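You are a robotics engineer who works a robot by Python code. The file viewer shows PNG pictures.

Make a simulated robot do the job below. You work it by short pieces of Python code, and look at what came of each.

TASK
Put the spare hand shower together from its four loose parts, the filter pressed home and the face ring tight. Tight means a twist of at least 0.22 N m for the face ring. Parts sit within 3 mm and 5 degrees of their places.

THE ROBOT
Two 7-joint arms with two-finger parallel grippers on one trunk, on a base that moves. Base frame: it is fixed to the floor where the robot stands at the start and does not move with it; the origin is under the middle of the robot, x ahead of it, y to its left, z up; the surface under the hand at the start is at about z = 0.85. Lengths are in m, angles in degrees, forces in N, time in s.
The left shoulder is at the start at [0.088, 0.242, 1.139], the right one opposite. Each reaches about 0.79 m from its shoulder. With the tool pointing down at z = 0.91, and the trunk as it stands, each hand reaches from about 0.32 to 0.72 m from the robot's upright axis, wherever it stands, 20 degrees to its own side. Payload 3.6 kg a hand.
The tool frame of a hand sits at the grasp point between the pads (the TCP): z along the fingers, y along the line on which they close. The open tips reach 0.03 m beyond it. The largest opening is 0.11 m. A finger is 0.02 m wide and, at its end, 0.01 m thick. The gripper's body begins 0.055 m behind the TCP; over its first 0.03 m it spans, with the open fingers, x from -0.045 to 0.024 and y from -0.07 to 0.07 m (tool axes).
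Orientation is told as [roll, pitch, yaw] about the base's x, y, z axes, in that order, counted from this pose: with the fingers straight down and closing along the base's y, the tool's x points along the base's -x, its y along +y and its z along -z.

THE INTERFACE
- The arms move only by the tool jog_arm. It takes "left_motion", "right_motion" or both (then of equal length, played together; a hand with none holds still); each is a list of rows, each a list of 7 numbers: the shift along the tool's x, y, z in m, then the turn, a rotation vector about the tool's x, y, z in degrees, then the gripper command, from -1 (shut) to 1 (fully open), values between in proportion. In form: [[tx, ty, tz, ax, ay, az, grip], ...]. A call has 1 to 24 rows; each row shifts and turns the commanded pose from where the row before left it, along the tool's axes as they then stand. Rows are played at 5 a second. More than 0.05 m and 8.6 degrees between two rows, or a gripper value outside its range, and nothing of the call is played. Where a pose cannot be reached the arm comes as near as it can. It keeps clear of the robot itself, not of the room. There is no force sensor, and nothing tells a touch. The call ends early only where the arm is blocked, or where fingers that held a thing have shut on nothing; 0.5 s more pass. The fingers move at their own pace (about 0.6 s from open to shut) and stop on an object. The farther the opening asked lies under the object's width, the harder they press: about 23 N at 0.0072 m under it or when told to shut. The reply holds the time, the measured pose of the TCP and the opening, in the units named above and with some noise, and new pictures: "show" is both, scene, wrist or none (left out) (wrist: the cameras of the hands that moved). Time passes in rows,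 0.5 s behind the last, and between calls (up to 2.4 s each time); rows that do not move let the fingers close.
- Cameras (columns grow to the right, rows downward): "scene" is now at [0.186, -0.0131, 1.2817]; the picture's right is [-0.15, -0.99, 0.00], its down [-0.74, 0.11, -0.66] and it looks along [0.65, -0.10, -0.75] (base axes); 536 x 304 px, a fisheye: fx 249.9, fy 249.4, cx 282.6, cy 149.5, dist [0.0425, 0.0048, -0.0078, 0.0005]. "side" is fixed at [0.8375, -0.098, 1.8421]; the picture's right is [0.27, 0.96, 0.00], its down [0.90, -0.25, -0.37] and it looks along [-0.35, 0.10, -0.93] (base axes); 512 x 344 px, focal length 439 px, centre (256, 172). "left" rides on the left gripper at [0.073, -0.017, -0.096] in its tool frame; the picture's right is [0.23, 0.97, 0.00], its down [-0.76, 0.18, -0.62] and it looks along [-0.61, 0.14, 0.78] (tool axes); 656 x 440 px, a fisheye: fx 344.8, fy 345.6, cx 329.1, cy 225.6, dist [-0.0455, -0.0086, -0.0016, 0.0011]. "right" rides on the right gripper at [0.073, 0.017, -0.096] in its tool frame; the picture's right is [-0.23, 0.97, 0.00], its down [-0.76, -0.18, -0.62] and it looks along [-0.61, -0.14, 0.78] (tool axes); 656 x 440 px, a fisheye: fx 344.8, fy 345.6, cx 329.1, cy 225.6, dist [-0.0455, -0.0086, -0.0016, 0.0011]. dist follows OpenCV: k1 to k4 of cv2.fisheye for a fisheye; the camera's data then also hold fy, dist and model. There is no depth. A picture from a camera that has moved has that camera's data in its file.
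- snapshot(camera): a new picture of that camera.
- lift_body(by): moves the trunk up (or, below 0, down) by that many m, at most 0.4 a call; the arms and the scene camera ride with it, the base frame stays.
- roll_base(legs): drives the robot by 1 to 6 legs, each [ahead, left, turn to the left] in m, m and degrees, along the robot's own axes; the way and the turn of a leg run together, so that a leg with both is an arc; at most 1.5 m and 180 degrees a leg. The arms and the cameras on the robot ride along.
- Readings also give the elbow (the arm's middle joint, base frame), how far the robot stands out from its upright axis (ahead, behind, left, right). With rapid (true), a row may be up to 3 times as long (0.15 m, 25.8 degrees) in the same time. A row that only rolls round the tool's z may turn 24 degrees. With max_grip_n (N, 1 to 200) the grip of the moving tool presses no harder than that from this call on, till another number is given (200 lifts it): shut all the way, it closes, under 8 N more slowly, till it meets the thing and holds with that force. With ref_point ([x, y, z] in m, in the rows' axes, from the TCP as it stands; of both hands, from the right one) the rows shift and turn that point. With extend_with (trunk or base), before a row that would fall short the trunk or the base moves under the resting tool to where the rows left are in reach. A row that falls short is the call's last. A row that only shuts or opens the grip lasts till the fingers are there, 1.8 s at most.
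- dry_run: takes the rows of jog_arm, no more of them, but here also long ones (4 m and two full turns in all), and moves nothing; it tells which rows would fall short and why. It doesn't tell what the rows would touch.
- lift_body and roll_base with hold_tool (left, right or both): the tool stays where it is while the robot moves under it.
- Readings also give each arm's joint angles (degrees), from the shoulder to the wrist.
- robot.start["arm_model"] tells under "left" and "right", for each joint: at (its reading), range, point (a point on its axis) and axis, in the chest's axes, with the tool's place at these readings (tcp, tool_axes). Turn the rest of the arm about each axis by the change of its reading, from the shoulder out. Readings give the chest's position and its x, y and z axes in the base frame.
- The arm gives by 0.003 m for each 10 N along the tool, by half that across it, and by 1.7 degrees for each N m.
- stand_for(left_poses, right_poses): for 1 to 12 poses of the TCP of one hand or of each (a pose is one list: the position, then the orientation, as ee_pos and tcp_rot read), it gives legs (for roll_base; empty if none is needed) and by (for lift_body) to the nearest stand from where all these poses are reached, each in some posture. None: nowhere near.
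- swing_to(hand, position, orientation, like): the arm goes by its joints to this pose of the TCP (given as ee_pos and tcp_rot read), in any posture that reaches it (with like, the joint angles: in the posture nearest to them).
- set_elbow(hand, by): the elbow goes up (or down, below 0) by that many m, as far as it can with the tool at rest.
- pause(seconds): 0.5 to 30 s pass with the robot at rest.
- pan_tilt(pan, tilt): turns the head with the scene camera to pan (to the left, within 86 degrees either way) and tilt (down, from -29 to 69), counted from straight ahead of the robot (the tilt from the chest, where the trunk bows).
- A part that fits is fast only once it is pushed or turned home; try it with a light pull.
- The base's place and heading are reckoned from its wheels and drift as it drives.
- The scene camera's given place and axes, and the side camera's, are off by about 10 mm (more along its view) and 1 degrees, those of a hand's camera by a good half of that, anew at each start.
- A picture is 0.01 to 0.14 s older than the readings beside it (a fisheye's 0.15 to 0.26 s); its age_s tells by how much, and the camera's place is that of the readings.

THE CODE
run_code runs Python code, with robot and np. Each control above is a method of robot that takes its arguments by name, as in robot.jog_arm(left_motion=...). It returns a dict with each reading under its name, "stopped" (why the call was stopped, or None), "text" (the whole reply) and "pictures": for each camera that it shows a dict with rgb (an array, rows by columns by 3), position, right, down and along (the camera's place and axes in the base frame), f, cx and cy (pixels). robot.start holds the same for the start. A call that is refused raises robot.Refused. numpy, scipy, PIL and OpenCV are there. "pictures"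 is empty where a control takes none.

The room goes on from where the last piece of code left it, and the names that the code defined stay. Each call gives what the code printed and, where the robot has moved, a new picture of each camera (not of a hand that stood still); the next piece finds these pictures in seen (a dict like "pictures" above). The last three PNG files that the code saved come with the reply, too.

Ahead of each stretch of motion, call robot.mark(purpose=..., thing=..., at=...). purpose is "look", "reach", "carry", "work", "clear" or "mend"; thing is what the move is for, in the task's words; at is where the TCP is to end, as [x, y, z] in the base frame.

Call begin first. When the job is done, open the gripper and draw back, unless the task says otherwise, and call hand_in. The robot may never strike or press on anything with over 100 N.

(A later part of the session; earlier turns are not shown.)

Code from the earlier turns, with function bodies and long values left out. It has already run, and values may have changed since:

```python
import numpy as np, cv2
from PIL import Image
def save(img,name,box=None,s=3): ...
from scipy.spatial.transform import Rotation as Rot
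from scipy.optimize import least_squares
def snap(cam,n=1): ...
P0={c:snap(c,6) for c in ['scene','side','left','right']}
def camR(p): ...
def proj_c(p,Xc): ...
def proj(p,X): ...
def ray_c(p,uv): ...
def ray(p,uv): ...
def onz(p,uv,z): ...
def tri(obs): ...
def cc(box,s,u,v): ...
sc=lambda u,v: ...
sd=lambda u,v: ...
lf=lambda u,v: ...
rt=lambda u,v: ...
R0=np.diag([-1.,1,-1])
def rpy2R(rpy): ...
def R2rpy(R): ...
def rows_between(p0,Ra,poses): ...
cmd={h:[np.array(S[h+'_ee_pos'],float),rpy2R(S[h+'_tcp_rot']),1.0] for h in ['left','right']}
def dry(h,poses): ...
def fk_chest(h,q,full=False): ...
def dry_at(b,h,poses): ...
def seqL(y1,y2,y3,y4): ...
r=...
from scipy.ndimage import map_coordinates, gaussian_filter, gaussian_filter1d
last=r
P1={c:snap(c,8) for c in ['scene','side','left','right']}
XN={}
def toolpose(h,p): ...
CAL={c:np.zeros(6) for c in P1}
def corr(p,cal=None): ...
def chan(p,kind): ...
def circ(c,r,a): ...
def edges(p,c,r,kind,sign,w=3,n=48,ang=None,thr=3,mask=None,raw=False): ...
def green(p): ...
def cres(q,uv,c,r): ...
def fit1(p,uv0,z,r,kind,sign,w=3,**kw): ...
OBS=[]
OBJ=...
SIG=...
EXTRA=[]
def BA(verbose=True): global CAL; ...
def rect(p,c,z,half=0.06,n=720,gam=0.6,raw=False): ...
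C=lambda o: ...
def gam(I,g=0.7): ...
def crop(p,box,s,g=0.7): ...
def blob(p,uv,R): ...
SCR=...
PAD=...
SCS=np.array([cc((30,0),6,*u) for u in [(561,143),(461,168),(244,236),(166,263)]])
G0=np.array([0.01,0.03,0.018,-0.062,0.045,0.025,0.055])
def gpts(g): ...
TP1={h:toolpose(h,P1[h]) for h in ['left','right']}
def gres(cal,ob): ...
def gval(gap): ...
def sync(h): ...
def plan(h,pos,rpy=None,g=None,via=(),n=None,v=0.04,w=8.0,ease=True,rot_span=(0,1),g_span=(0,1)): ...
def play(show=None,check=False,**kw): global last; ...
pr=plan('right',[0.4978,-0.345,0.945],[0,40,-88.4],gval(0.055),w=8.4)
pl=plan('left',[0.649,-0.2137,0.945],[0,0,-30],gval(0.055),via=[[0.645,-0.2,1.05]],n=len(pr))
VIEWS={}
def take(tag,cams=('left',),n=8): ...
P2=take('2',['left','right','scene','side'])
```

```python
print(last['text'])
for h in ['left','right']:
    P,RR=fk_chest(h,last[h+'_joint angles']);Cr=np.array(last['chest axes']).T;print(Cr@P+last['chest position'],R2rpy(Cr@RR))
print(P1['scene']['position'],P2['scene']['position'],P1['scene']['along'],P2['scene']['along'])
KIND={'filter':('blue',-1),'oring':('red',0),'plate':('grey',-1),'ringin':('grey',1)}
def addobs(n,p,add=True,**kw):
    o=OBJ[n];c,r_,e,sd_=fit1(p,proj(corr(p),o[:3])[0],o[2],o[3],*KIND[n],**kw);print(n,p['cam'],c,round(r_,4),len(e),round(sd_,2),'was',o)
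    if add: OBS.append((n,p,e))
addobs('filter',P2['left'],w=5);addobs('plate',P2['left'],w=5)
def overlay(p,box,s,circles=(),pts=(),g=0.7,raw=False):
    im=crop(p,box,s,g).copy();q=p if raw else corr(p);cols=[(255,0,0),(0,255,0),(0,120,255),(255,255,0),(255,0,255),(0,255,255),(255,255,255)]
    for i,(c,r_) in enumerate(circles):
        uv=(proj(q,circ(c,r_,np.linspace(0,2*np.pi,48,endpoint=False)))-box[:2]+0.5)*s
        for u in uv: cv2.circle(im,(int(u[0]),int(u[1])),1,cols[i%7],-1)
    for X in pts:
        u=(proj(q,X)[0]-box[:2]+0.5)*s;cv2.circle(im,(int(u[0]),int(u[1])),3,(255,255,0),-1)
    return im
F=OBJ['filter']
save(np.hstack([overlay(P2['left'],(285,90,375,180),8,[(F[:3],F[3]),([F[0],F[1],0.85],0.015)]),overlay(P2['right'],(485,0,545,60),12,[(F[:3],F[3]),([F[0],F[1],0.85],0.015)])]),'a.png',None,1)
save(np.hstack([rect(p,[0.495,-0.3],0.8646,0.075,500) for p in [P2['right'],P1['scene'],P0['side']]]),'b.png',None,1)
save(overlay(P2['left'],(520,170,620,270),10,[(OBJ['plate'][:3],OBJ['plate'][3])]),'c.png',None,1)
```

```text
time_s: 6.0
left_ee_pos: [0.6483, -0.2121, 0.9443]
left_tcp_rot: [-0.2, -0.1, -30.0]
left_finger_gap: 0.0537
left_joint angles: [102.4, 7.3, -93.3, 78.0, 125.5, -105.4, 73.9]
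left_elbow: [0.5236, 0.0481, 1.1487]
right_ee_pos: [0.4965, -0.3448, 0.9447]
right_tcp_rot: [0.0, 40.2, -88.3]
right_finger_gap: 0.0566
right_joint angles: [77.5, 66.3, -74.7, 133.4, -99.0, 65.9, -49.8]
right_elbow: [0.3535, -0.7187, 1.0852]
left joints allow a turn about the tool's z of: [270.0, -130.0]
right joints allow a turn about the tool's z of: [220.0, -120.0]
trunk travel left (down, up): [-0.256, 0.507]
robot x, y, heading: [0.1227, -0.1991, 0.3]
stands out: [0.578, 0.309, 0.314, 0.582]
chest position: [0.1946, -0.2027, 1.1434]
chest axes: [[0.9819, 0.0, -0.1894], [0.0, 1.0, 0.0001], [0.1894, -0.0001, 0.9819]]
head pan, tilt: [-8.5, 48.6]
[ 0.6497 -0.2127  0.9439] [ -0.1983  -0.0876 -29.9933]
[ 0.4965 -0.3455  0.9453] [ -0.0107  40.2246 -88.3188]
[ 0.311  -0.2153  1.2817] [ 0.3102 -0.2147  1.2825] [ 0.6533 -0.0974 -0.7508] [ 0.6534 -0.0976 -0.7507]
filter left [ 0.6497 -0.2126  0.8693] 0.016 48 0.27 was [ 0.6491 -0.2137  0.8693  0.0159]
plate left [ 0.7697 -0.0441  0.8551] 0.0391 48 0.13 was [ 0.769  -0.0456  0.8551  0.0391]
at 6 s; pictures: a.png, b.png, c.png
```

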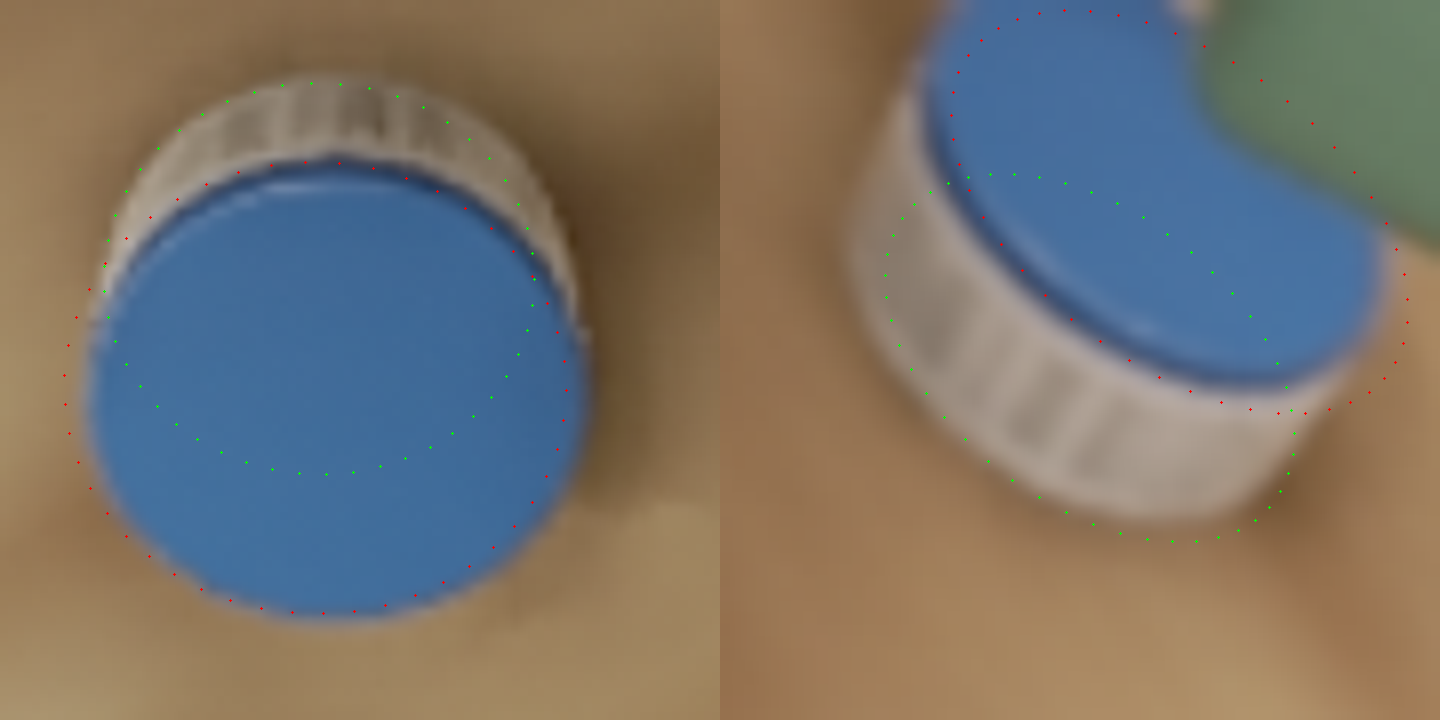

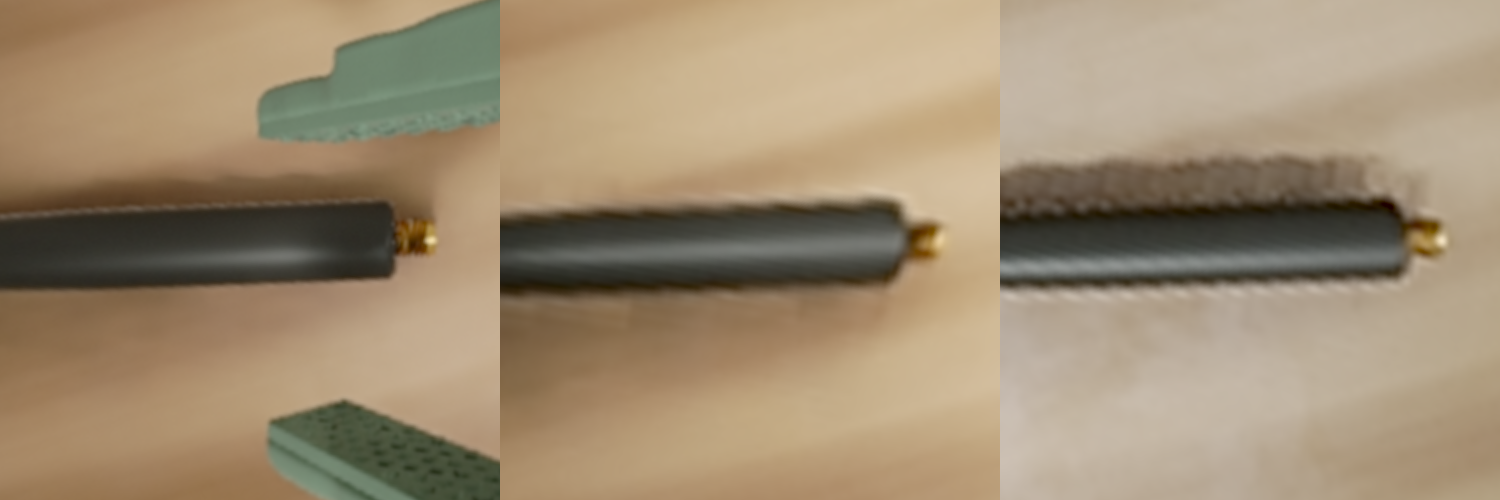

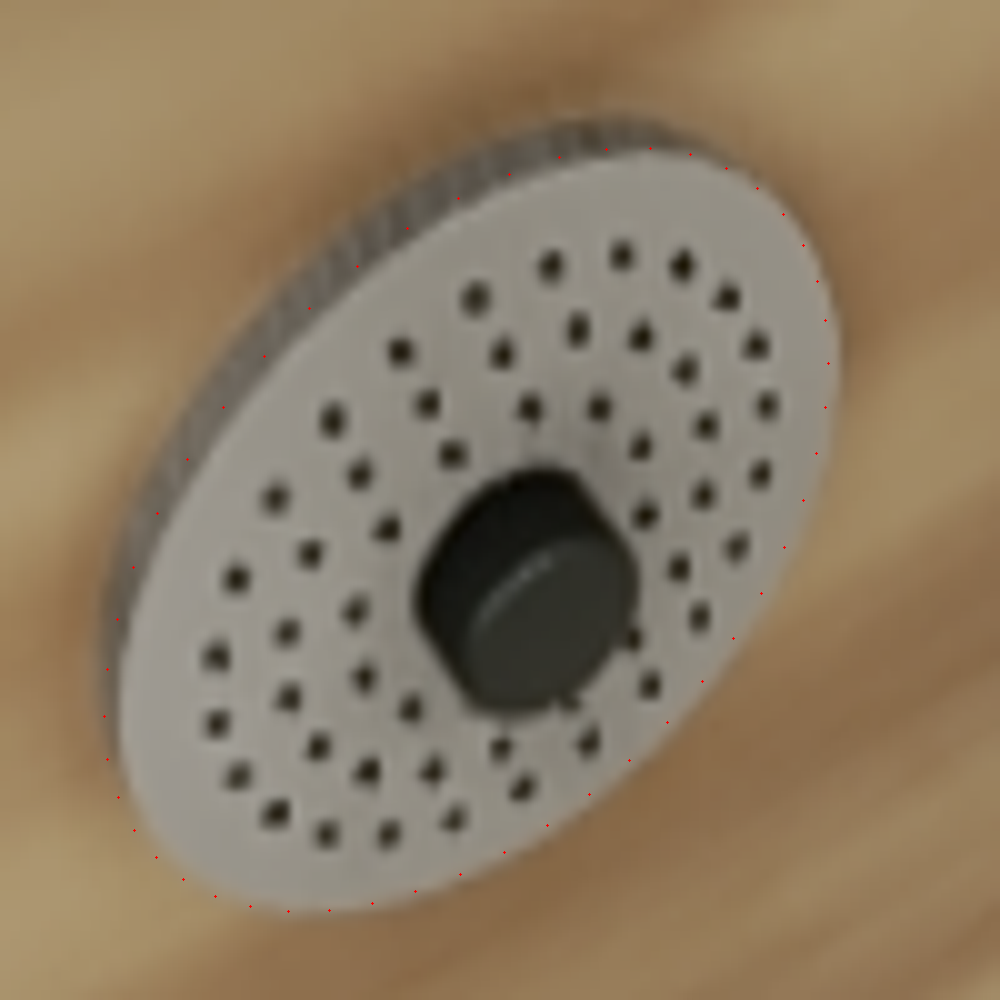

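```python
def corr(p,cal=None):
    cal=cal or CAL
    d=cal[p['cam']].copy()
    k=p['cam']+'@'+str(p.get('tag',p.get('ep')))
    if k in cal: d=d+cal[k]
    R=camR(p);pos=p['position']+R@d[:3];R=R@Rot.from_rotvec(d[3:]).as_matrix()
    if p.get('ep',1)==0 and p['cam']!='side':
        b=cal['base0'];Rz=Rot.from_rotvec([0,0,b[2]]).as_matrix();pos=Rz@pos+[b[0],b[1],0];R=Rz@R
    q=dict(p);q['position']=pos;q['right'],q['down'],q['along']=R.T;return q
def free(p):
    k=p['cam']+'@'+str(p.get('tag',p.get('ep')));SIG[k]=[.0006]*3+[.0012]*3;CAL.setdefault(k,np.zeros(6))
PG={c:dict(P1[c],tag='g') for c in P1}
def gres(cal,ob):
    pad,scr=gpts(G0+cal['grip']);res=[]
    for h in ['left','right']:
        t,R=TP1[h];q=corr(PG[h],cal)
        res+= [(proj(q,pad@R.T+t)-PAD[h]).ravel()/0.5,(proj(q,scr@R.T+t)-np.array(SCR[h])).ravel()/0.5]
    q=corr(P1['scene'],cal);t,R=TP1['left']
    res+=[(proj(q,scr@R.T+t)-SCS).ravel()/1.0,(proj(q,pad[3]@R.T+t)-cc((30,0),6,372,558)).ravel()/1]
    t,R=TP1['right'];res+=[(proj(q,pad[1]@R.T+t)-cc((350,0),6,548,376)).ravel()/1]
    return np.concatenate(res)
EXTRA[:]=[gres]
for PP in (P0,P1,P2):
    for c in ['left','right','scene']: free(PP[c])
addobs('filter',P2['right'],w=4)
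for n in ['filter','oring','plate','ringin']: addobs(n,P2['scene'])
import time;t0=time.time();BA(False);print(time.time()-t0)
print('tip',tri([C(o) for o in [sc(1330,527),(P0['side'],cc((80,140),4,97,314)),rt(110,294),(P2['right'],np.array([353.3,245.5]))]]))
def fitz(p,uv,c,r):
    q=corr(p);s=least_squares(lambda x:cres(q,np.array(uv),[c[0],c[1],x[0]],r),[c[2]],x_scale=1e-3);return s.x,s.fun.round(1)
def fitxyr(p,uv,c,r):
    q=corr(p);s=least_squares(lambda x:cres(q,np.array(uv),[x[0],x[1],c[2]],x[2]),[c[0],c[1],r],x_scale=1e-3,loss='soft_l1',f_scale=0.4);return np.array([s.x[0],s.x[1],c[2],s.x[2]]),round(np.std(s.fun),2)
b=(520,170)
pt,_=fitxyr(P2['left'],[cc(b,10,*u) for u in [(650,151),(838,360),(320,912),(120,700),(330,305),(500,190),(200,465),(680,720),(790,560)]],OBJ['plate'][:3],0.039);print(pt,_)
print('plate bottom',fitz(P2['left'],[cc(b,10,*u) for u in [(600,116),(480,155),(310,268),(190,410),(103,610)]],pt[:3],pt[3]))
print('knob base',fitxyr(P2['left'],[cc(b,10,*u) for u in [(417,600),(440,535),(490,485),(545,467),(575,480)]],pt[:3],0.009))
for z in (0.863,0.865,0.867): print('knob top',fitxyr(P2['left'],[cc(b,10,*u) for u in [(465,660),(490,595),(545,548),(600,537),(638,585),(600,670),(510,716)]],[pt[0],pt[1],z],0.009))
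F=OBJ['filter']
print('filter bottom',fitz(P2['left'],[cc((285,90),8,*u) for u in [(330,72),(200,112),(470,115)]],F[:3],0.016),fitz(P2['right'],[cc((485,0),12,*u) for u in [(128,260),(230,430),(440,520)]],F[:3],0.016))
for p in [P2['right'],P1['scene'],P0['side'],P0['right']]:
    out=[]
    for y in (-0.22,-0.27,-0.315,-0.335):
        xs=np.arange(0.47,0.52,0.0001);uv=proj(corr(p),np.c_[xs,np.full(len(xs),y),np.full(len(xs),0.865)]);v=map_coordinates(p['rgb'][...,0],[uv[:,1],uv[:,0]],order=1);g=gaussian_filter1d(v,6,order=1)
        a,b_=xs[g.argmin()],xs[g.argmax()];out.append((round((a+b_)/2,4),round(b_-a,4)))
    print(p['cam'],np.array(out).tolist())
```

```text
filter right [ 0.6473 -0.2124  0.8693] 0.0157 28 0.3 was [ 0.6491 -0.2137  0.8693  0.0159]
filter scene [ 0.6489 -0.2121  0.8693] 0.0159 48 0.13 was [ 0.6491 -0.2137  0.8693  0.0159]
oring scene [0.601  0.021  0.8634] 0.0331 48 0.09 was [0.6015 0.0194 0.8634 0.0333]
plate scene [ 0.7686 -0.0438  0.8551] 0.0388 48 0.12 was [ 0.769  -0.0456  0.8551  0.0391]
ringin scene [0.6221 0.2736 0.8644] 0.0329 47 0.15 was [0.6232 0.2736 0.8644 0.0334]
scene [ 0.0022 -0.0023 -0.0159  0.0022  0.0122  0.0013] +- [0.0012 0.0012 0.001  0.0023 0.0022 0.0015]
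side [-0.0015  0.0052  0.0089 -0.0087  0.0056 -0.002 ] +- [0.0054 0.0065 0.0024 0.0067 0.0053 0.0025]
left [ 0.0015 -0.0035  0.0084  0.0011  0.0045 -0.0028] +- [0.0002 0.0004 0.0008 0.0021 0.0013 0.001 ]
right [ 0.0015 -0.0015  0.0001 -0.0053  0.0021 -0.004 ] +- [0.0002 0.0004 0.0009 0.0019 0.0013 0.001 ]
base0 [ 0.0044 -0.002  -0.0003] +- [0.0009 0.0011 0.0014]
grip [-0.0003 -0.0002  0.0049 -0.0022  0.0006  0.      0.0007] +- [0.0001 0.0005 0.0004 0.0007 0.0004 0.0002 0.0003]
left@0 [-0.0001 -0.0001 -0.0002  0.0004 -0.0004  0.    ] +- [0.0005 0.0005 0.0005 0.0011 0.001  0.001 ]
right@0 [ 0.0003  0.0002  0.0003 -0.0004 -0.      0.    ] +- [0.0005 0.0005 0.0005 0.001  0.001  0.001 ]
scene@0 [ 0.      0.     -0.0001 -0.0001 -0.0001  0.0001] +- [0.0005 0.0005 0.0006 0.001  0.001  0.001 ]
left@1 [ 0.0007  0.0001  0.0003 -0.0003  0.0009 -0.0006] +- [0.0005 0.0005 0.0004 0.001  0.001  0.0009]
right@1 [ 0.0003  0.     -0.0002  0.0001  0.0007  0.0006] +- [0.0005 0.0005 0.0005 0.001  0.001  0.001 ]
scene@1 [-0.0004  0.0001  0.0001 -0.     -0.0003 -0.0006] +- [0.0005 0.0005 0.0005 0.001  0.0009 0.001 ]
left@2 [-0.0004 -0.0006 -0.0002  0.0004 -0.0001  0.    ] +- [0.0004 0.0004 0.0005 0.0011 0.0011 0.001 ]
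right@2 [ 0.0004  0.0003 -0.0002 -0.0001  0.0004  0.0004] +- [0.0005 0.0005 0.0005 0.0012 0.0012 0.0012]
scene@2 [ 0.0003 -0.0001  0.      0.0001  0.0005  0.0004] +- [0.0005 0.0005 0.0005 0.001  0.0009 0.001 ]
filter [ 0.6485 -0.2126  0.8702  0.016 ] +- [0.0006 0.0004 0.001  0.0001]
oring [0.6006 0.0202 0.8648 0.0333] +- [0.0006 0.0006 0.0011 0.0001]
plate [ 0.7681 -0.0445  0.856   0.039 ] +- [0.0008 0.0006 0.0011 0.0001]
ringin [0.622  0.2737 0.8661 0.0333] +- [0.0009 0.0012 0.0014 0.0002]
15.07749080657959
tip (array([ 0.4978, -0.357 ,  0.8643]), [array([ 0. , -0.1]), array([0.3, 0.4]), array([0.2, 0.4]), array([-2.5,  1.1])])
[ 0.768  -0.0446  0.856   0.039 ] 0.1
plate bottom (array([0.8516]), array([-0.4,  0.3,  0.1,  0. , -0.2]))
knob base (array([ 0.7679, -0.0446,  0.856 ,  0.0092]), np.float64(0.01))
knob top (array([ 0.7699, -0.0431,  0.863 ,  0.0095]), np.float64(0.23))
knob top (array([ 0.7676, -0.0449,  0.865 ,  0.0094]), np.float64(0.23))
knob top (array([ 0.7653, -0.0466,  0.867 ,  0.0092]), np.float64(0.23))
filter bottom (array([0.851]), array([-0.1, -0.2,  0.4])) (array([0.8525]), array([-0.2, -0.1,  0.2]))
right [[0.494, 0.021], [0.4958, 0.0232], [0.5022, 0.0327], [0.4982, 0.0235]]
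scene [[0.4934, 0.0247], [0.4944, 0.0254], [0.4957, 0.0249], [0.4968, 0.0277]]
side [[0.5002, 0.0366], [0.4854, 0.0049], [0.4876, 0.0048], [0.4973, 0.0248]]
right [[0.4932, 0.023], [0.4948, 0.0248], [0.4962, 0.0248], [0.497, 0.0249]]
at 6 s; pictures: none, as the robot has not moved
```

```python
CH=[(np.array(r['chest position']),np.array(r['chest axes']).T),(np.array(last['chest position']),np.array(last['chest axes']).T)]
def chest():
    return np.mean([c[0] for c in CH],0),Rot.from_matrix(np.array([c[1] for c in CH])).mean().as_matrix()
def est(h,verbose=False):
    t,R=sync(h);cp,cr=chest();P,RR=fk_chest(h,last[h+'_joint angles'])
    ps=np.array([t,last[h+'_ee_pos'],cr@P+cp]);Rs=np.array([R,rpy2R(last[h+'_tcp_rot']),cr@RR])
    if verbose: print('   ',ps.round(4).tolist(),[R2rpy(x).round(2).tolist() for x in Rs])
    return ps.mean(0),Rot.from_matrix(Rs).mean().as_matrix()
for h in ['left','right']: cmd[h][0],cmd[h][1]=est(h,True)
LOG=[]
def play(check=False,**kw):
    global last
    plans={h:kw.pop(h) for h in ['left','right'] if h in kw}
    a={h+'_motion':rows_between(cmd[h][0],cmd[h][1],o) for h,o in plans.items()}
    if check:
        t=robot.dry_run(**a)['text']
        if 'every row is in reach' not in t or 'short' in t: raise Exception(t)
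    last=robot.jog_arm(**a,**kw)
    d=np.array(last['chest position'])-chest()[0]
    if np.linalg.norm(d)>0.003: print('CHEST MOVED',d)
    else: CH.append((np.array(last['chest position']),np.array(last['chest axes']).T))
    for h,o in plans.items():
        cmd[h]=[o[-1][0].copy(),o[-1][1].copy(),o[-1][2]];t,R=est(h,True)
        print(h,'t',last['time_s'],'at',t,R2rpy(R).round(2),'err mm',((t-cmd[h][0])*1e3).round(1),'deg',Rot.from_matrix(R@cmd[h][1].T).as_rotvec(degrees=True).round(2),'gap',last[h+'_finger_gap'],'q',last[h+'_joint angles'])
        LOG.append((h,cmd[h][0].copy(),cmd[h][1].copy(),t,R,last))
    if last['stopped']: print('STOPPED',last['text'])
    return last
def grip(pl,g): return pl+[(pl[-1][0],pl[-1][1],g)]
robot.mark(purpose='reach',thing='filter (left hand) and the hand shower\'s handle (right hand)',at=[0.6487,-0.2126,0.893])
pr=grip(plan('right',[0.4979,-0.334,0.8842],[0,40,-88.1],gval(0.042),n=6),-1)
pl=grip(plan('left',[0.6487,-0.2126,0.893],[0,0,-30],gval(0.046),n=6),-1)
play(left=pl,right=pr)
P3=take('3',['left','right','scene','side'])
```

```text
[[0.6495, -0.213, 0.9437], [0.6483, -0.2121, 0.9443], [0.6485, -0.2125, 0.9436]] [[-0.17, -0.16, -30.1], [-0.2, -0.1, -30.0], [-0.21, -0.06, -30.0]]
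    [[0.4961, -0.3448, 0.9448], [0.4965, -0.3448, 0.9447], [0.4953, -0.3454, 0.945]] [[-0.12, 40.09, -88.3], [0.0, 40.2, -88.3], [-0.05, 40.23, -88.35]]
    [[0.6502, -0.2127, 0.8927], [0.6497, -0.2126, 0.8939], [0.6486, -0.2141, 0.8935]] [[0.26, 0.22, -30.23], [0.2, 0.3, -30.1], [0.2, 0.3, -30.18]]
left t 8.8 at [ 0.6495 -0.2131  0.8934] [  0.22   0.27 -30.17] err mm [ 0.8 -0.5  0.4] deg [ 0.33  0.13 -0.17] gap 0.0302 q [96.9, 6.3, -94.9, 76.3, 118.9, -101.5, 71.6]
    [[0.4986, -0.332, 0.8845], [0.4986, -0.3329, 0.8852], [0.4983, -0.3337, 0.8845]] [[-0.27, 39.87, -88.04], [-0.2, 39.8, -88.1], [-0.16, 39.92, -88.07]]
right t 8.8 at [ 0.4985 -0.3329  0.8847] [ -0.21  39.86 -88.07] err mm [0.6 1.1 0.5] deg [-0.14  0.16  0.17] gap 0.0241 q [70.7, 62.3, -79.1, 129.3, -105.9, 60.0, -49.8]
at 9 s; pictures: scene, right, left, side
```

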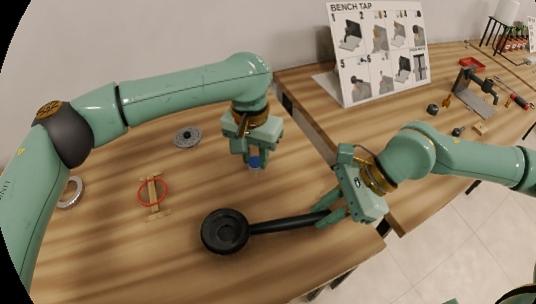

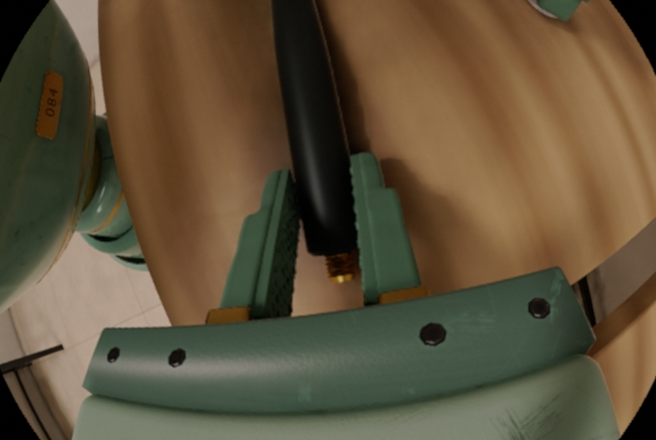

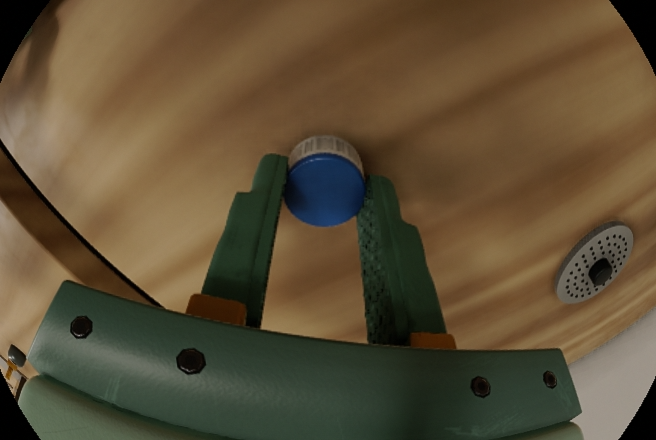

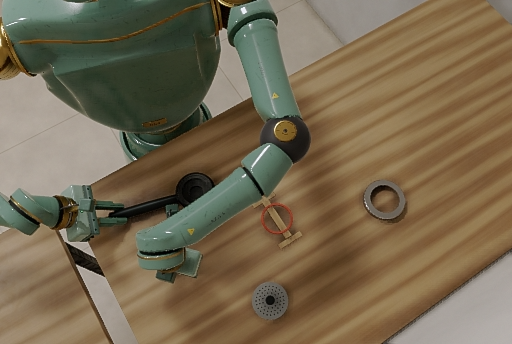

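```python
def toolcam(p):
    h=p['cam'];d=CAL[h];R=XN[h][1];pos=XN[h][0]+R@d[:3];R=R@Rot.from_rotvec(d[3:]).as_matrix()
    q=dict(p);q['position']=R0@pos;q['right'],q['down'],q['along']=(R0@R).T;return q   # frame: TCP origin, z up, x away from camera
def fitraw(q,c,r,kind,sign,w=4,**kw):
    m=green(q);c=np.array(c,float)
    for ww in (w,2,1.5):
        e=edges(q,c,r,kind,sign,ww,mask=m,raw=True,**kw)
        s=least_squares(lambda x:cres(q,e,[x[0],x[1],c[2]],x[2]),[c[0],c[1],r],loss='soft_l1',f_scale=0.3,x_scale=1e-3)
        c=np.array([s.x[0],s.x[1],c[2]]);r=s.x[2]
    return c,round(r,5),len(e),round(np.std(s.fun),2)
for z in (-0.021,-0.0225,-0.024): print(fitraw(toolcam(P3['left']),[0,0,z],0.016,'blue',-1))
save(overlay(toolcam(P3['left']),(260,120,400,240),8,[([0,0,-0.0225],0.016),([0,0,-0.042],0.016)],raw=True),'a.png',None,1)
robot.mark(purpose='carry',thing='filter',at=[0.492,-0.143,0.90])
play(left=plan('left',[0.519,-0.156,0.948],[0,0,-30],via=[[0.6487,-0.2126,0.955],[0.60,-0.19,0.96]],v=0.035),check=True)
P4=take('4',['left','scene'],12)
save(crop(P4['left'],(230,10,430,240),5,0.5),'b.png',None,1)
```

```text
(array([-0.0022, -0.0004, -0.021 ]), np.float64(0.01594), 26, np.float64(0.57))
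(array([-0.0012, -0.0003, -0.0225]), np.float64(0.01616), 26, np.float64(0.57))
(array([-0.0006, -0.0001, -0.024 ]), np.float64(0.01665), 29, np.float64(0.53))
    [[0.5193, -0.1567, 0.9494], [0.5187, -0.1566, 0.9498], [0.5193, -0.1573, 0.9499]] [[0.29, 0.26, -30.11], [0.2, 0.3, -30.1], [0.3, 0.24, -30.12]]
left t 10.7 at [ 0.5191 -0.1569  0.9497] [  0.26   0.27 -30.11] err mm [ 0.1 -0.9  1.7] deg [ 0.36  0.1  -0.11] gap 0.0302 q [108.4, 21.9, -97.7, 116.8, 124.8, -99.7, 94.7]
at 11 s; pictures: scene, left, side, a.png, b.png
```

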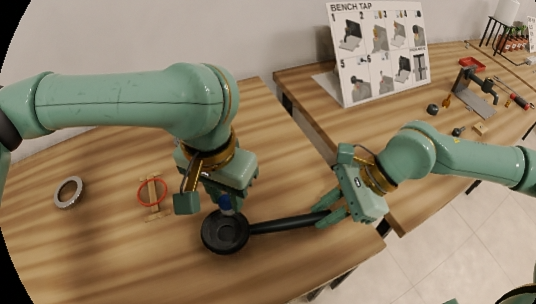

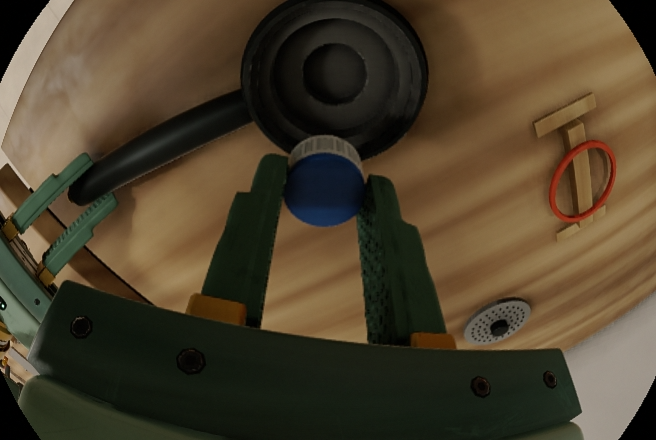

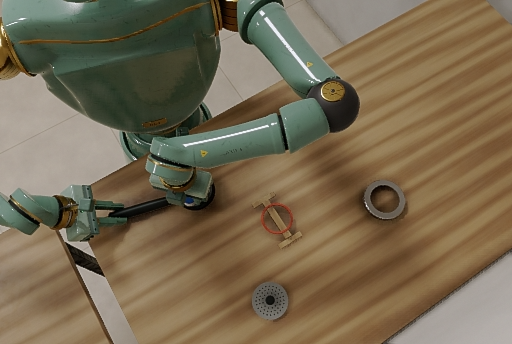

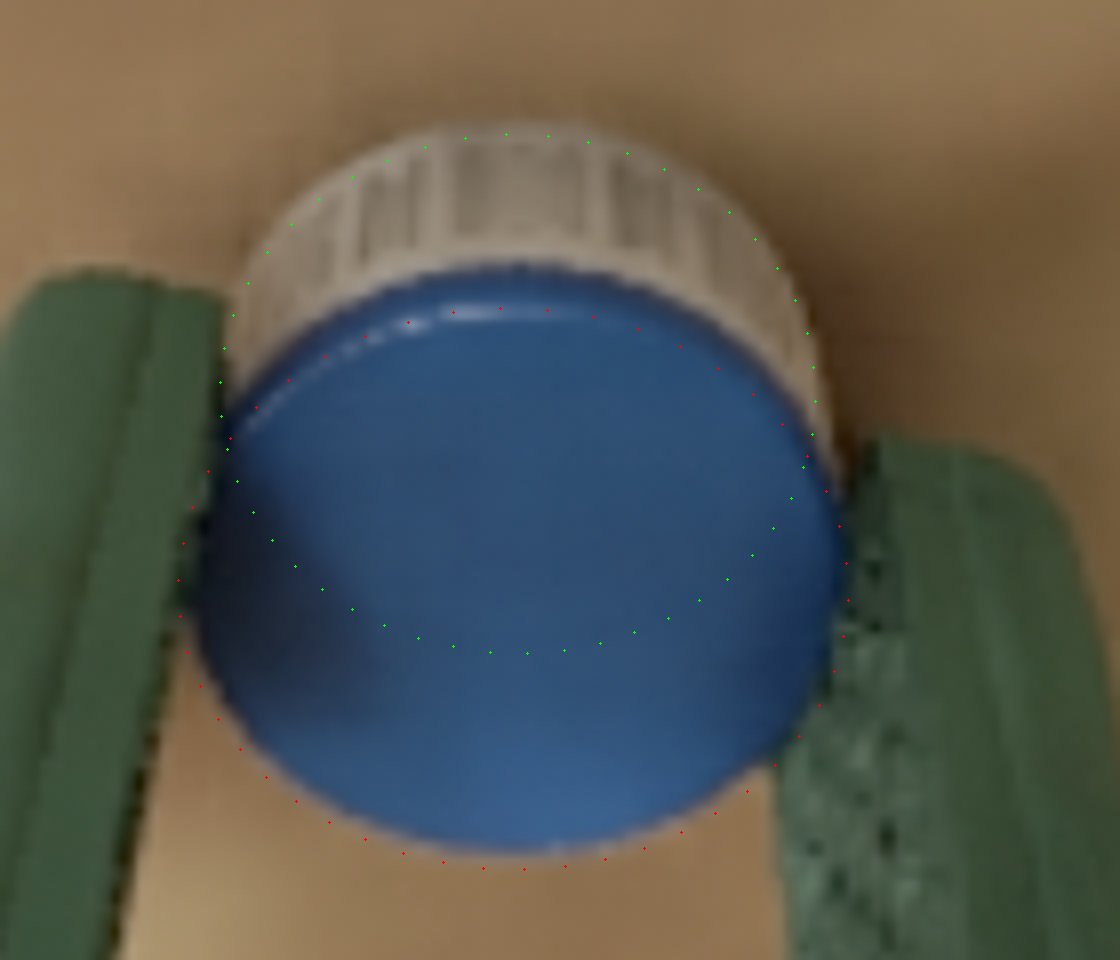

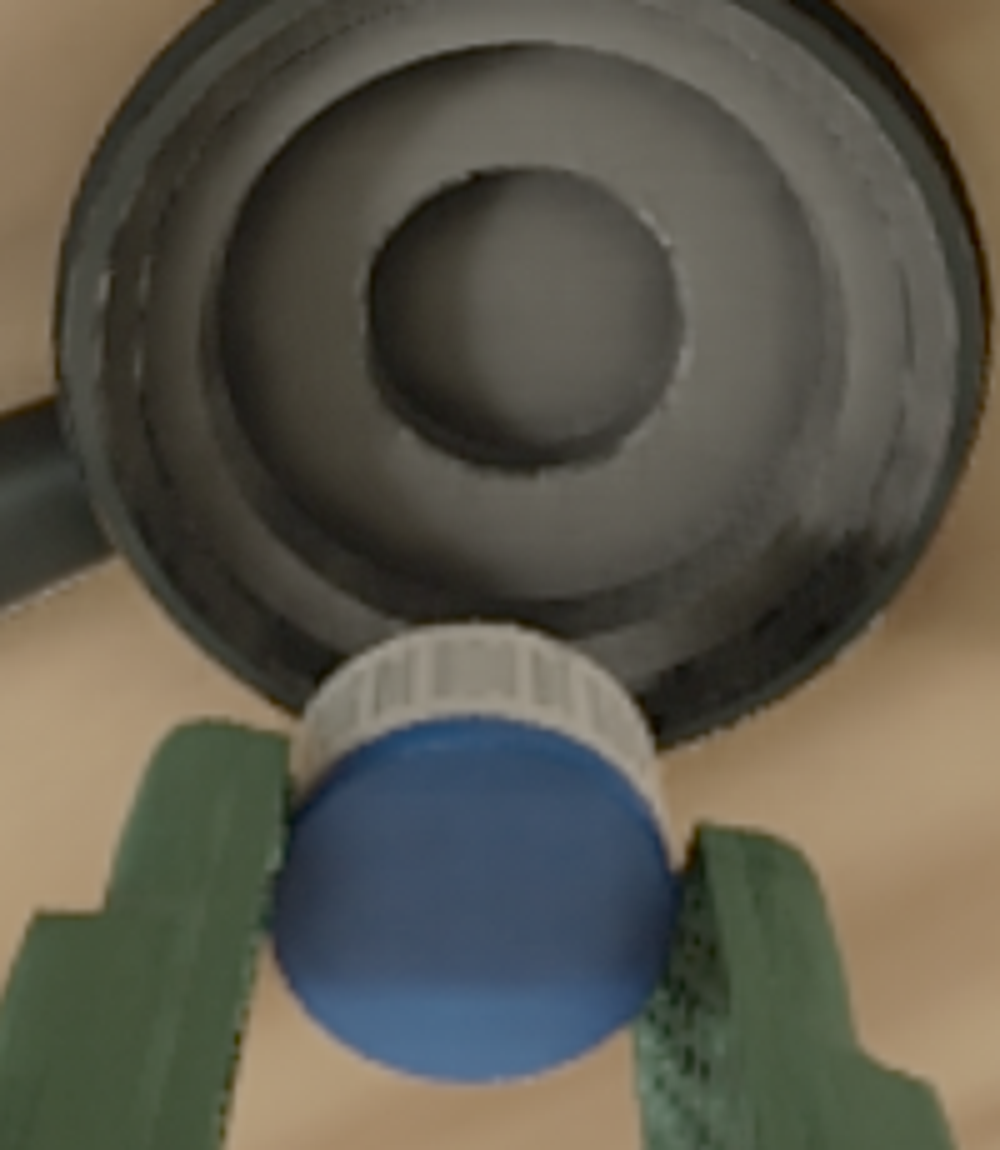

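```python
def enh(p,box,s,hi=70,lo=0):
    I=p['rgb'].astype(np.float32)[box[1]:box[3],box[0]:box[2]]
    I=cv2.resize(I,None,fx=s,fy=s,interpolation=cv2.INTER_CUBIC);return (255*np.clip((I-lo)/(hi-lo),0,1)**0.7).astype(np.uint8)
save(enh(P4['left'],(235,0,435,170),7,70),'a.png',None,1)
save(enh(P0['left'],(62,25,132,100),16,120),'b.png',None,1)
save(np.hstack([enh(P2['scene'],(195,202,255,262),12,80),enh(P3['scene'],(195,202,255,262),12,80)]),'c.png',None,1)
```

```text
at 11 s; pictures: a.png, b.png, c.png
```

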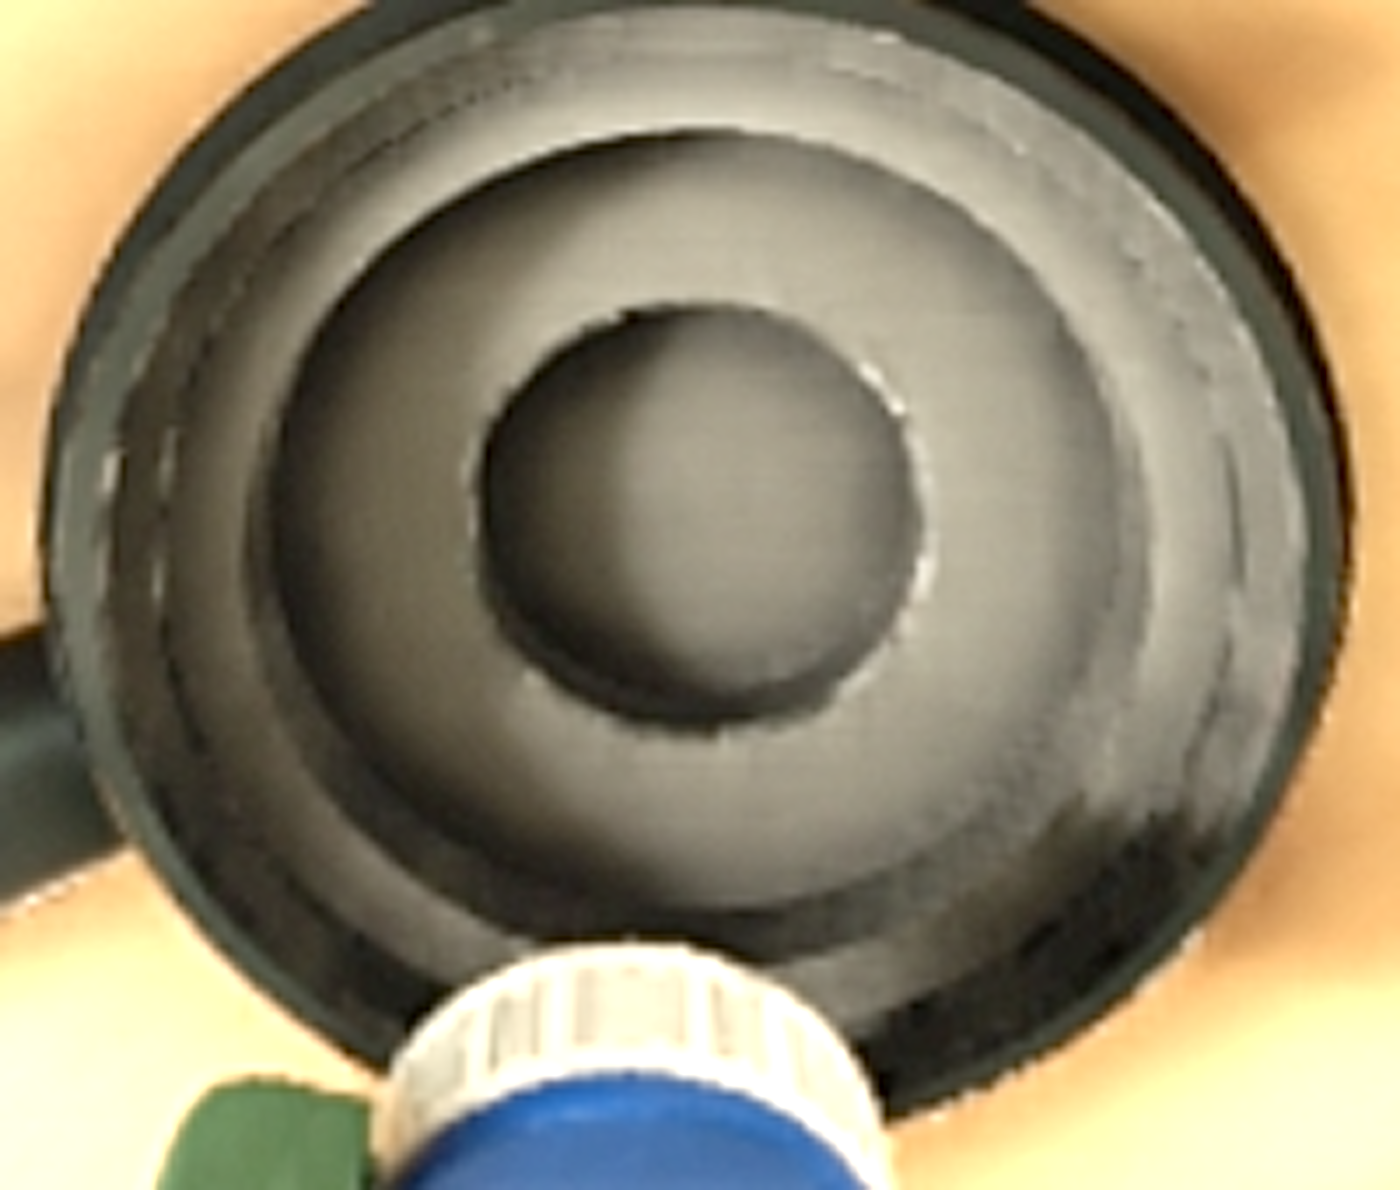

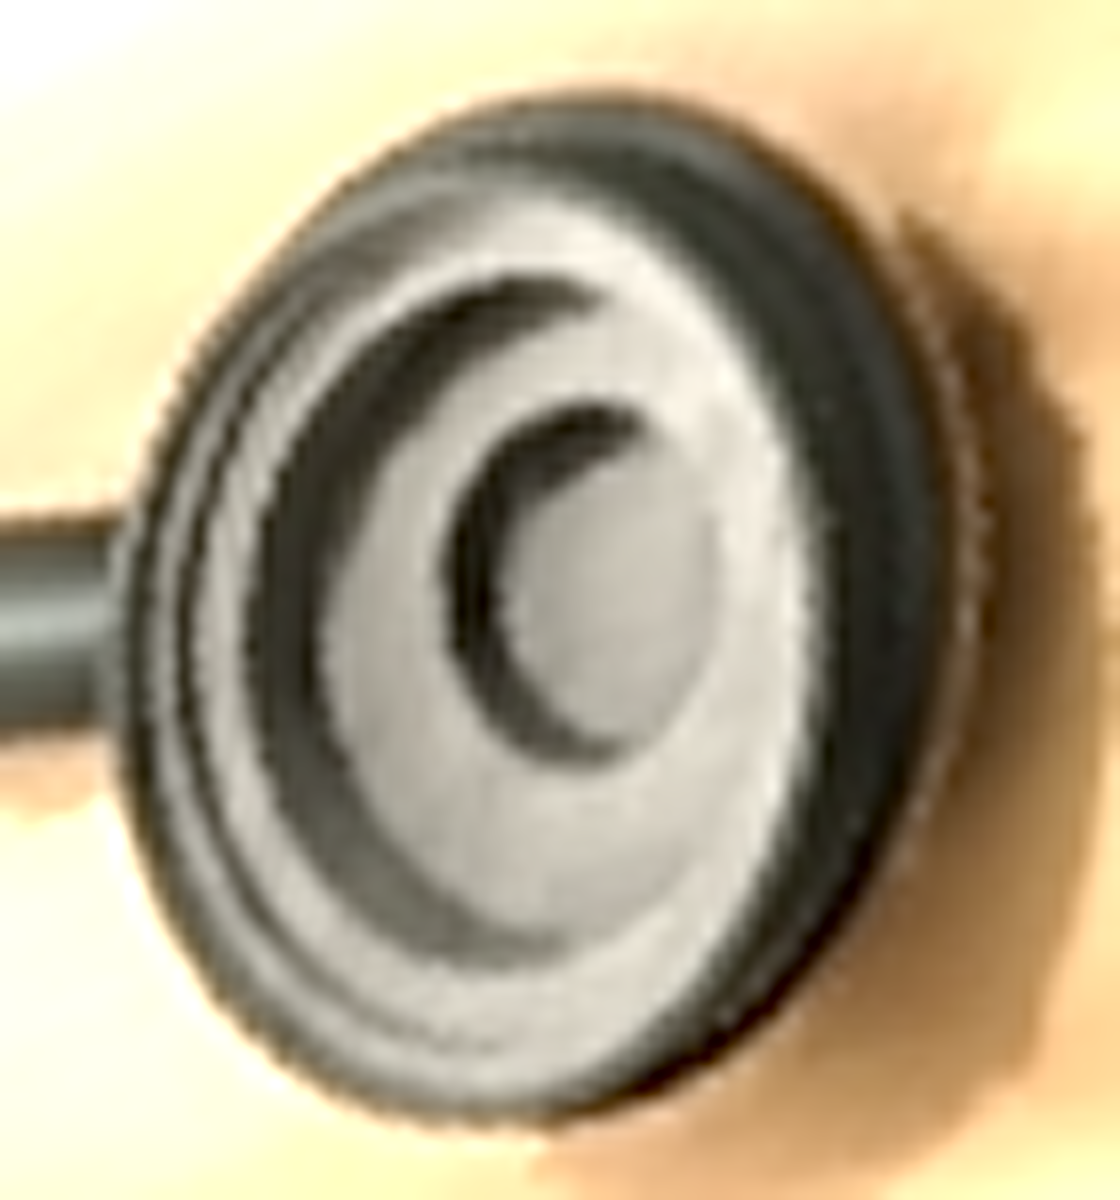

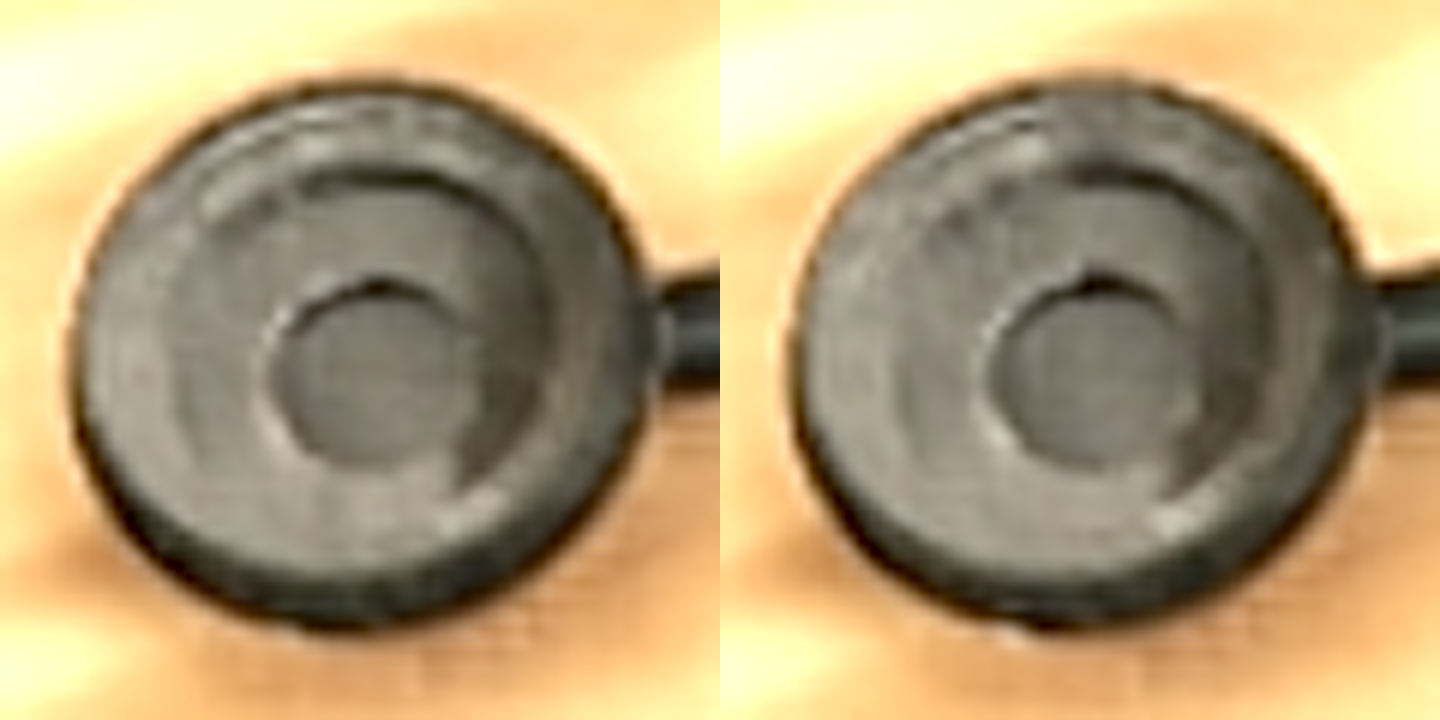

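```python
def setpose(p):
    h=p['cam'];t,R=est(h);p['position']=t+R@XN[h][0];p['right'],p['down'],p['along']=(R@XN[h][1]).T;p['tool']=(t,R)
setpose(P4['left'])
def take(tag,cams=('left',),n=8):
    o={}
    for c in cams:
        p=snap(c,n);p['cam']=c;p['ep']=1;p['tag']=tag;o[c]=p
        if c in('left','right'): setpose(p)
        if c=='scene':
            for k in ['position','right','down','along','tag']: p[k]=P2['scene'][k]
    VIEWS[tag]=o;return o
A=lambda L:np.array([cc((235,0),7,*u) for u in L]);Bq=lambda L:np.array([cc((62,25),16,*u) for u in L]);Cq=lambda L:np.array([cc((195,202),12,*u) for u in L])
HO=[(P4['left'],'rs','zf',A([(700,303),(560,345),(478,480),(510,635),(620,720),(720,732),(850,675),(922,520),(880,390),(800,325)])),
(P4['left'],'rc','zl',A([(700,129),(500,170),(340,305),(247,540),(310,790),(480,940),(850,952),(1150,560),(1060,325),(900,178)])),
(P4['left'],'rc','zf',A([(730,908),(900,865),(1118,520),(273,520),(400,790)])),
(P4['left'],'ri','zr',A([(700,8),(890,40),(1150,210),(1305,520),(1240,830),(108,500),(160,790),(250,205),(480,40)])),
(P4['left'],'ro','zr',A([(380,1072),(200,935),(950,1105),(1200,925),(1290,770)])),
(P4['left'],'rp','zp',A([(165,460),(160,580),(1240,520),(850,65),(1020,150),(430,112),(1200,370)])),
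(P4['left'],'rp','zl',A([(340,955),(950,985),(410,1005)])),
(P4['left'],'rs','zs',A([(720,690),(800,668)])),
(P0['left'],'rs','zf',Bq([(590,400),(440,580),(480,715),(580,768),(720,560),(480,462)])),
(P0['left'],'rs','zs',Bq([(502,590),(550,715),(560,478)])),
(P0['left'],'rc','zl',Bq([(530,272),(350,365),(243,630),(320,880),(490,970)])),
(P0['left'],'rc','zf',Bq([(325,630),(400,850),(420,405),(530,935)])),
(P0['left'],'rp','zl',Bq([(200,620),(255,880),(265,395)])),
(P0['left'],'rp','zp',Bq([(177,620),(238,892),(248,385)])),
(P0['left'],'ri','zp',Bq([(153,620),(200,875),(220,390)])),
(P0['left'],'ri','zr',Bq([(820,620),(760,365),(740,925),(620,208)])),
(P2['scene'],'rs','zf',Cq([(375,276),(268,380),(370,470),(478,370)])),
(P2['scene'],'rc','zl',Cq([(380,163),(560,330),(168,380)])),
(P2['scene'],'ro','zr',Cq([(370,76),(170,155),(560,145)])),
(P2['scene'],'ri','zr',Cq([(340,577),(170,515)]))]
HP=dict(x=0.492,y=-0.1435,rs=0.0165,zf=0.866,rc=0.03,zl=0.876,ri=0.04,ro=0.043,zr=0.883,rp=0.036,zp=0.879,zs=0.858)
for n in ['oring','plate']: addobs(n,P4['left'],add=False)
ks=list(HP)
def hres(x):
    d=dict(zip(ks,x));return np.concatenate([cres(corr(p),e,[d['x'],d['y'],d[z]],d[r_]) for p,r_,z,e in HO])
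s=least_squares(hres,[HP[k] for k in ks],x_scale=1e-3,loss='soft_l1',f_scale=0.5);HP=dict(zip(ks,s.x));print({k:round(float(v),4) for k,v in HP.items()},np.std(s.fun))
for p,r_,z,e in HO:
    if len(e)>=4: print(p['cam'],p['ep'],r_,z,fitxyr(p,e,[HP['x'],HP['y'],HP[z]],HP[r_]))
q=toolcam(P3['left']);D=lambda L:np.array([cc((260,120),8,*u) for u in L])
top=D([(520,855),(330,800),(200,660),(720,800),(830,640)]);bot=D([(520,120),(350,165),(700,175),(270,235),(770,245)])
for rr in (0.0155,0.016,0.0165):
    s=least_squares(lambda x:np.r_[cres(q,top,[x[0],x[1],x[2]],rr-0.0003),cres(q,bot,[x[0],x[1],x[3]],rr)],[0,0,-0.022,-0.042],x_scale=1e-3);print(rr,s.x,np.std(s.fun))
```

```text
oring left [0.5978 0.0205 0.8648] 0.0333 48 0.2 was [0.6006 0.0202 0.8648 0.0333]
plate left [ 0.7636 -0.0441  0.856 ] 0.0387 47 0.16 was [ 0.7681 -0.0445  0.856   0.039 ]
{'x': 0.4894, 'y': -0.1426, 'rs': 0.0162, 'zf': 0.8655, 'rc': 0.0304, 'zl': 0.8793, 'ri': 0.0392, 'ro': 0.0416, 'zr': 0.8847, 'rp': 0.0363, 'zp': 0.8806, 'zs': 0.8552} 1.0175441419065518
left 1 rs zf (array([ 0.4889, -0.1424,  0.8655,  0.0164]), np.float64(0.44))
left 1 rc zl (array([ 0.4892, -0.143 ,  0.8793,  0.0305]), np.float64(0.94))
left 1 rc zf (array([ 0.4896, -0.1426,  0.8655,  0.0304]), np.float64(0.41))
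left 1 ri zr (array([ 0.4895, -0.1422,  0.8847,  0.0392]), np.float64(0.86))
left 1 ro zr (array([ 0.4895, -0.1429,  0.8847,  0.0415]), np.float64(0.26))
left 1 rp zp (array([ 0.4887, -0.1425,  0.8806,  0.0359]), np.float64(0.32))
left 0 rs zf (array([ 0.4909, -0.1428,  0.8655,  0.0163]), np.float64(0.08))
left 0 rc zl (array([ 0.4908, -0.1416,  0.8793,  0.0304]), np.float64(0.17))
left 0 rc zf (array([ 0.4954, -0.1455,  0.8655,  0.0272]), np.float64(0.23))
left 0 ri zr (array([ 0.4913, -0.1434,  0.8847,  0.0406]), np.float64(0.06))
scene 1 rs zf (array([ 0.4906, -0.1433,  0.8655,  0.0164]), np.float64(0.04))
0.0155 [-0.0022 -0.0005 -0.02   -0.04  ] 0.32015810626873775
0.016 [ 0.0001  0.     -0.0235 -0.0442] 0.32084935041270546
0.0165 [ 0.0023  0.0005 -0.027  -0.0484] 0.32153757012403955
at 11 s; pictures: none, as the robot has not moved
```

```python
pn=robot.snapshot(camera='left')['pictures']['left'];print(toolpose('left',pn)[0],R2rpy(toolpose('left',pn)[1]),pn['age_s'])
P4b=take('4b',['left','scene'],12)
for n in ['oring','plate']: addobs(n,P4b['left'],add=False)
for n in ['oring','ringin']: addobs(n,P4b['scene'],add=False);addobs(n,P2['scene'],add=False)
save(enh(P4b['left'],(235,0,435,170),7,70),'a.png',None,1)
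save(np.clip(128+4*(P4b['left']['rgb']-P4['left']['rgb']),0,255),'b.png',None,2)
```

```text
[ 0.5193 -0.1567  0.9494] [  0.2852   0.2559 -30.1064] 0.218
oring left [0.5978 0.0205 0.8648] 0.0333 48 0.21 was [0.6006 0.0202 0.8648 0.0333]
plate left [ 0.7636 -0.0441  0.856 ] 0.0387 47 0.14 was [ 0.7681 -0.0445  0.856   0.039 ]
oring scene [0.6005 0.0203 0.8648] 0.0331 48 0.09 was [0.6006 0.0202 0.8648 0.0333]
oring scene [0.6006 0.0205 0.8648] 0.0331 48 0.09 was [0.6006 0.0202 0.8648 0.0333]
ringin scene [0.6221 0.2734 0.8661] 0.033 48 0.12 was [0.622  0.2737 0.8661 0.0333]
ringin scene [0.6218 0.2733 0.8661] 0.033 47 0.13 was [0.622  0.2737 0.8661 0.0333]
at 11 s; pictures: a.png, b.png
```

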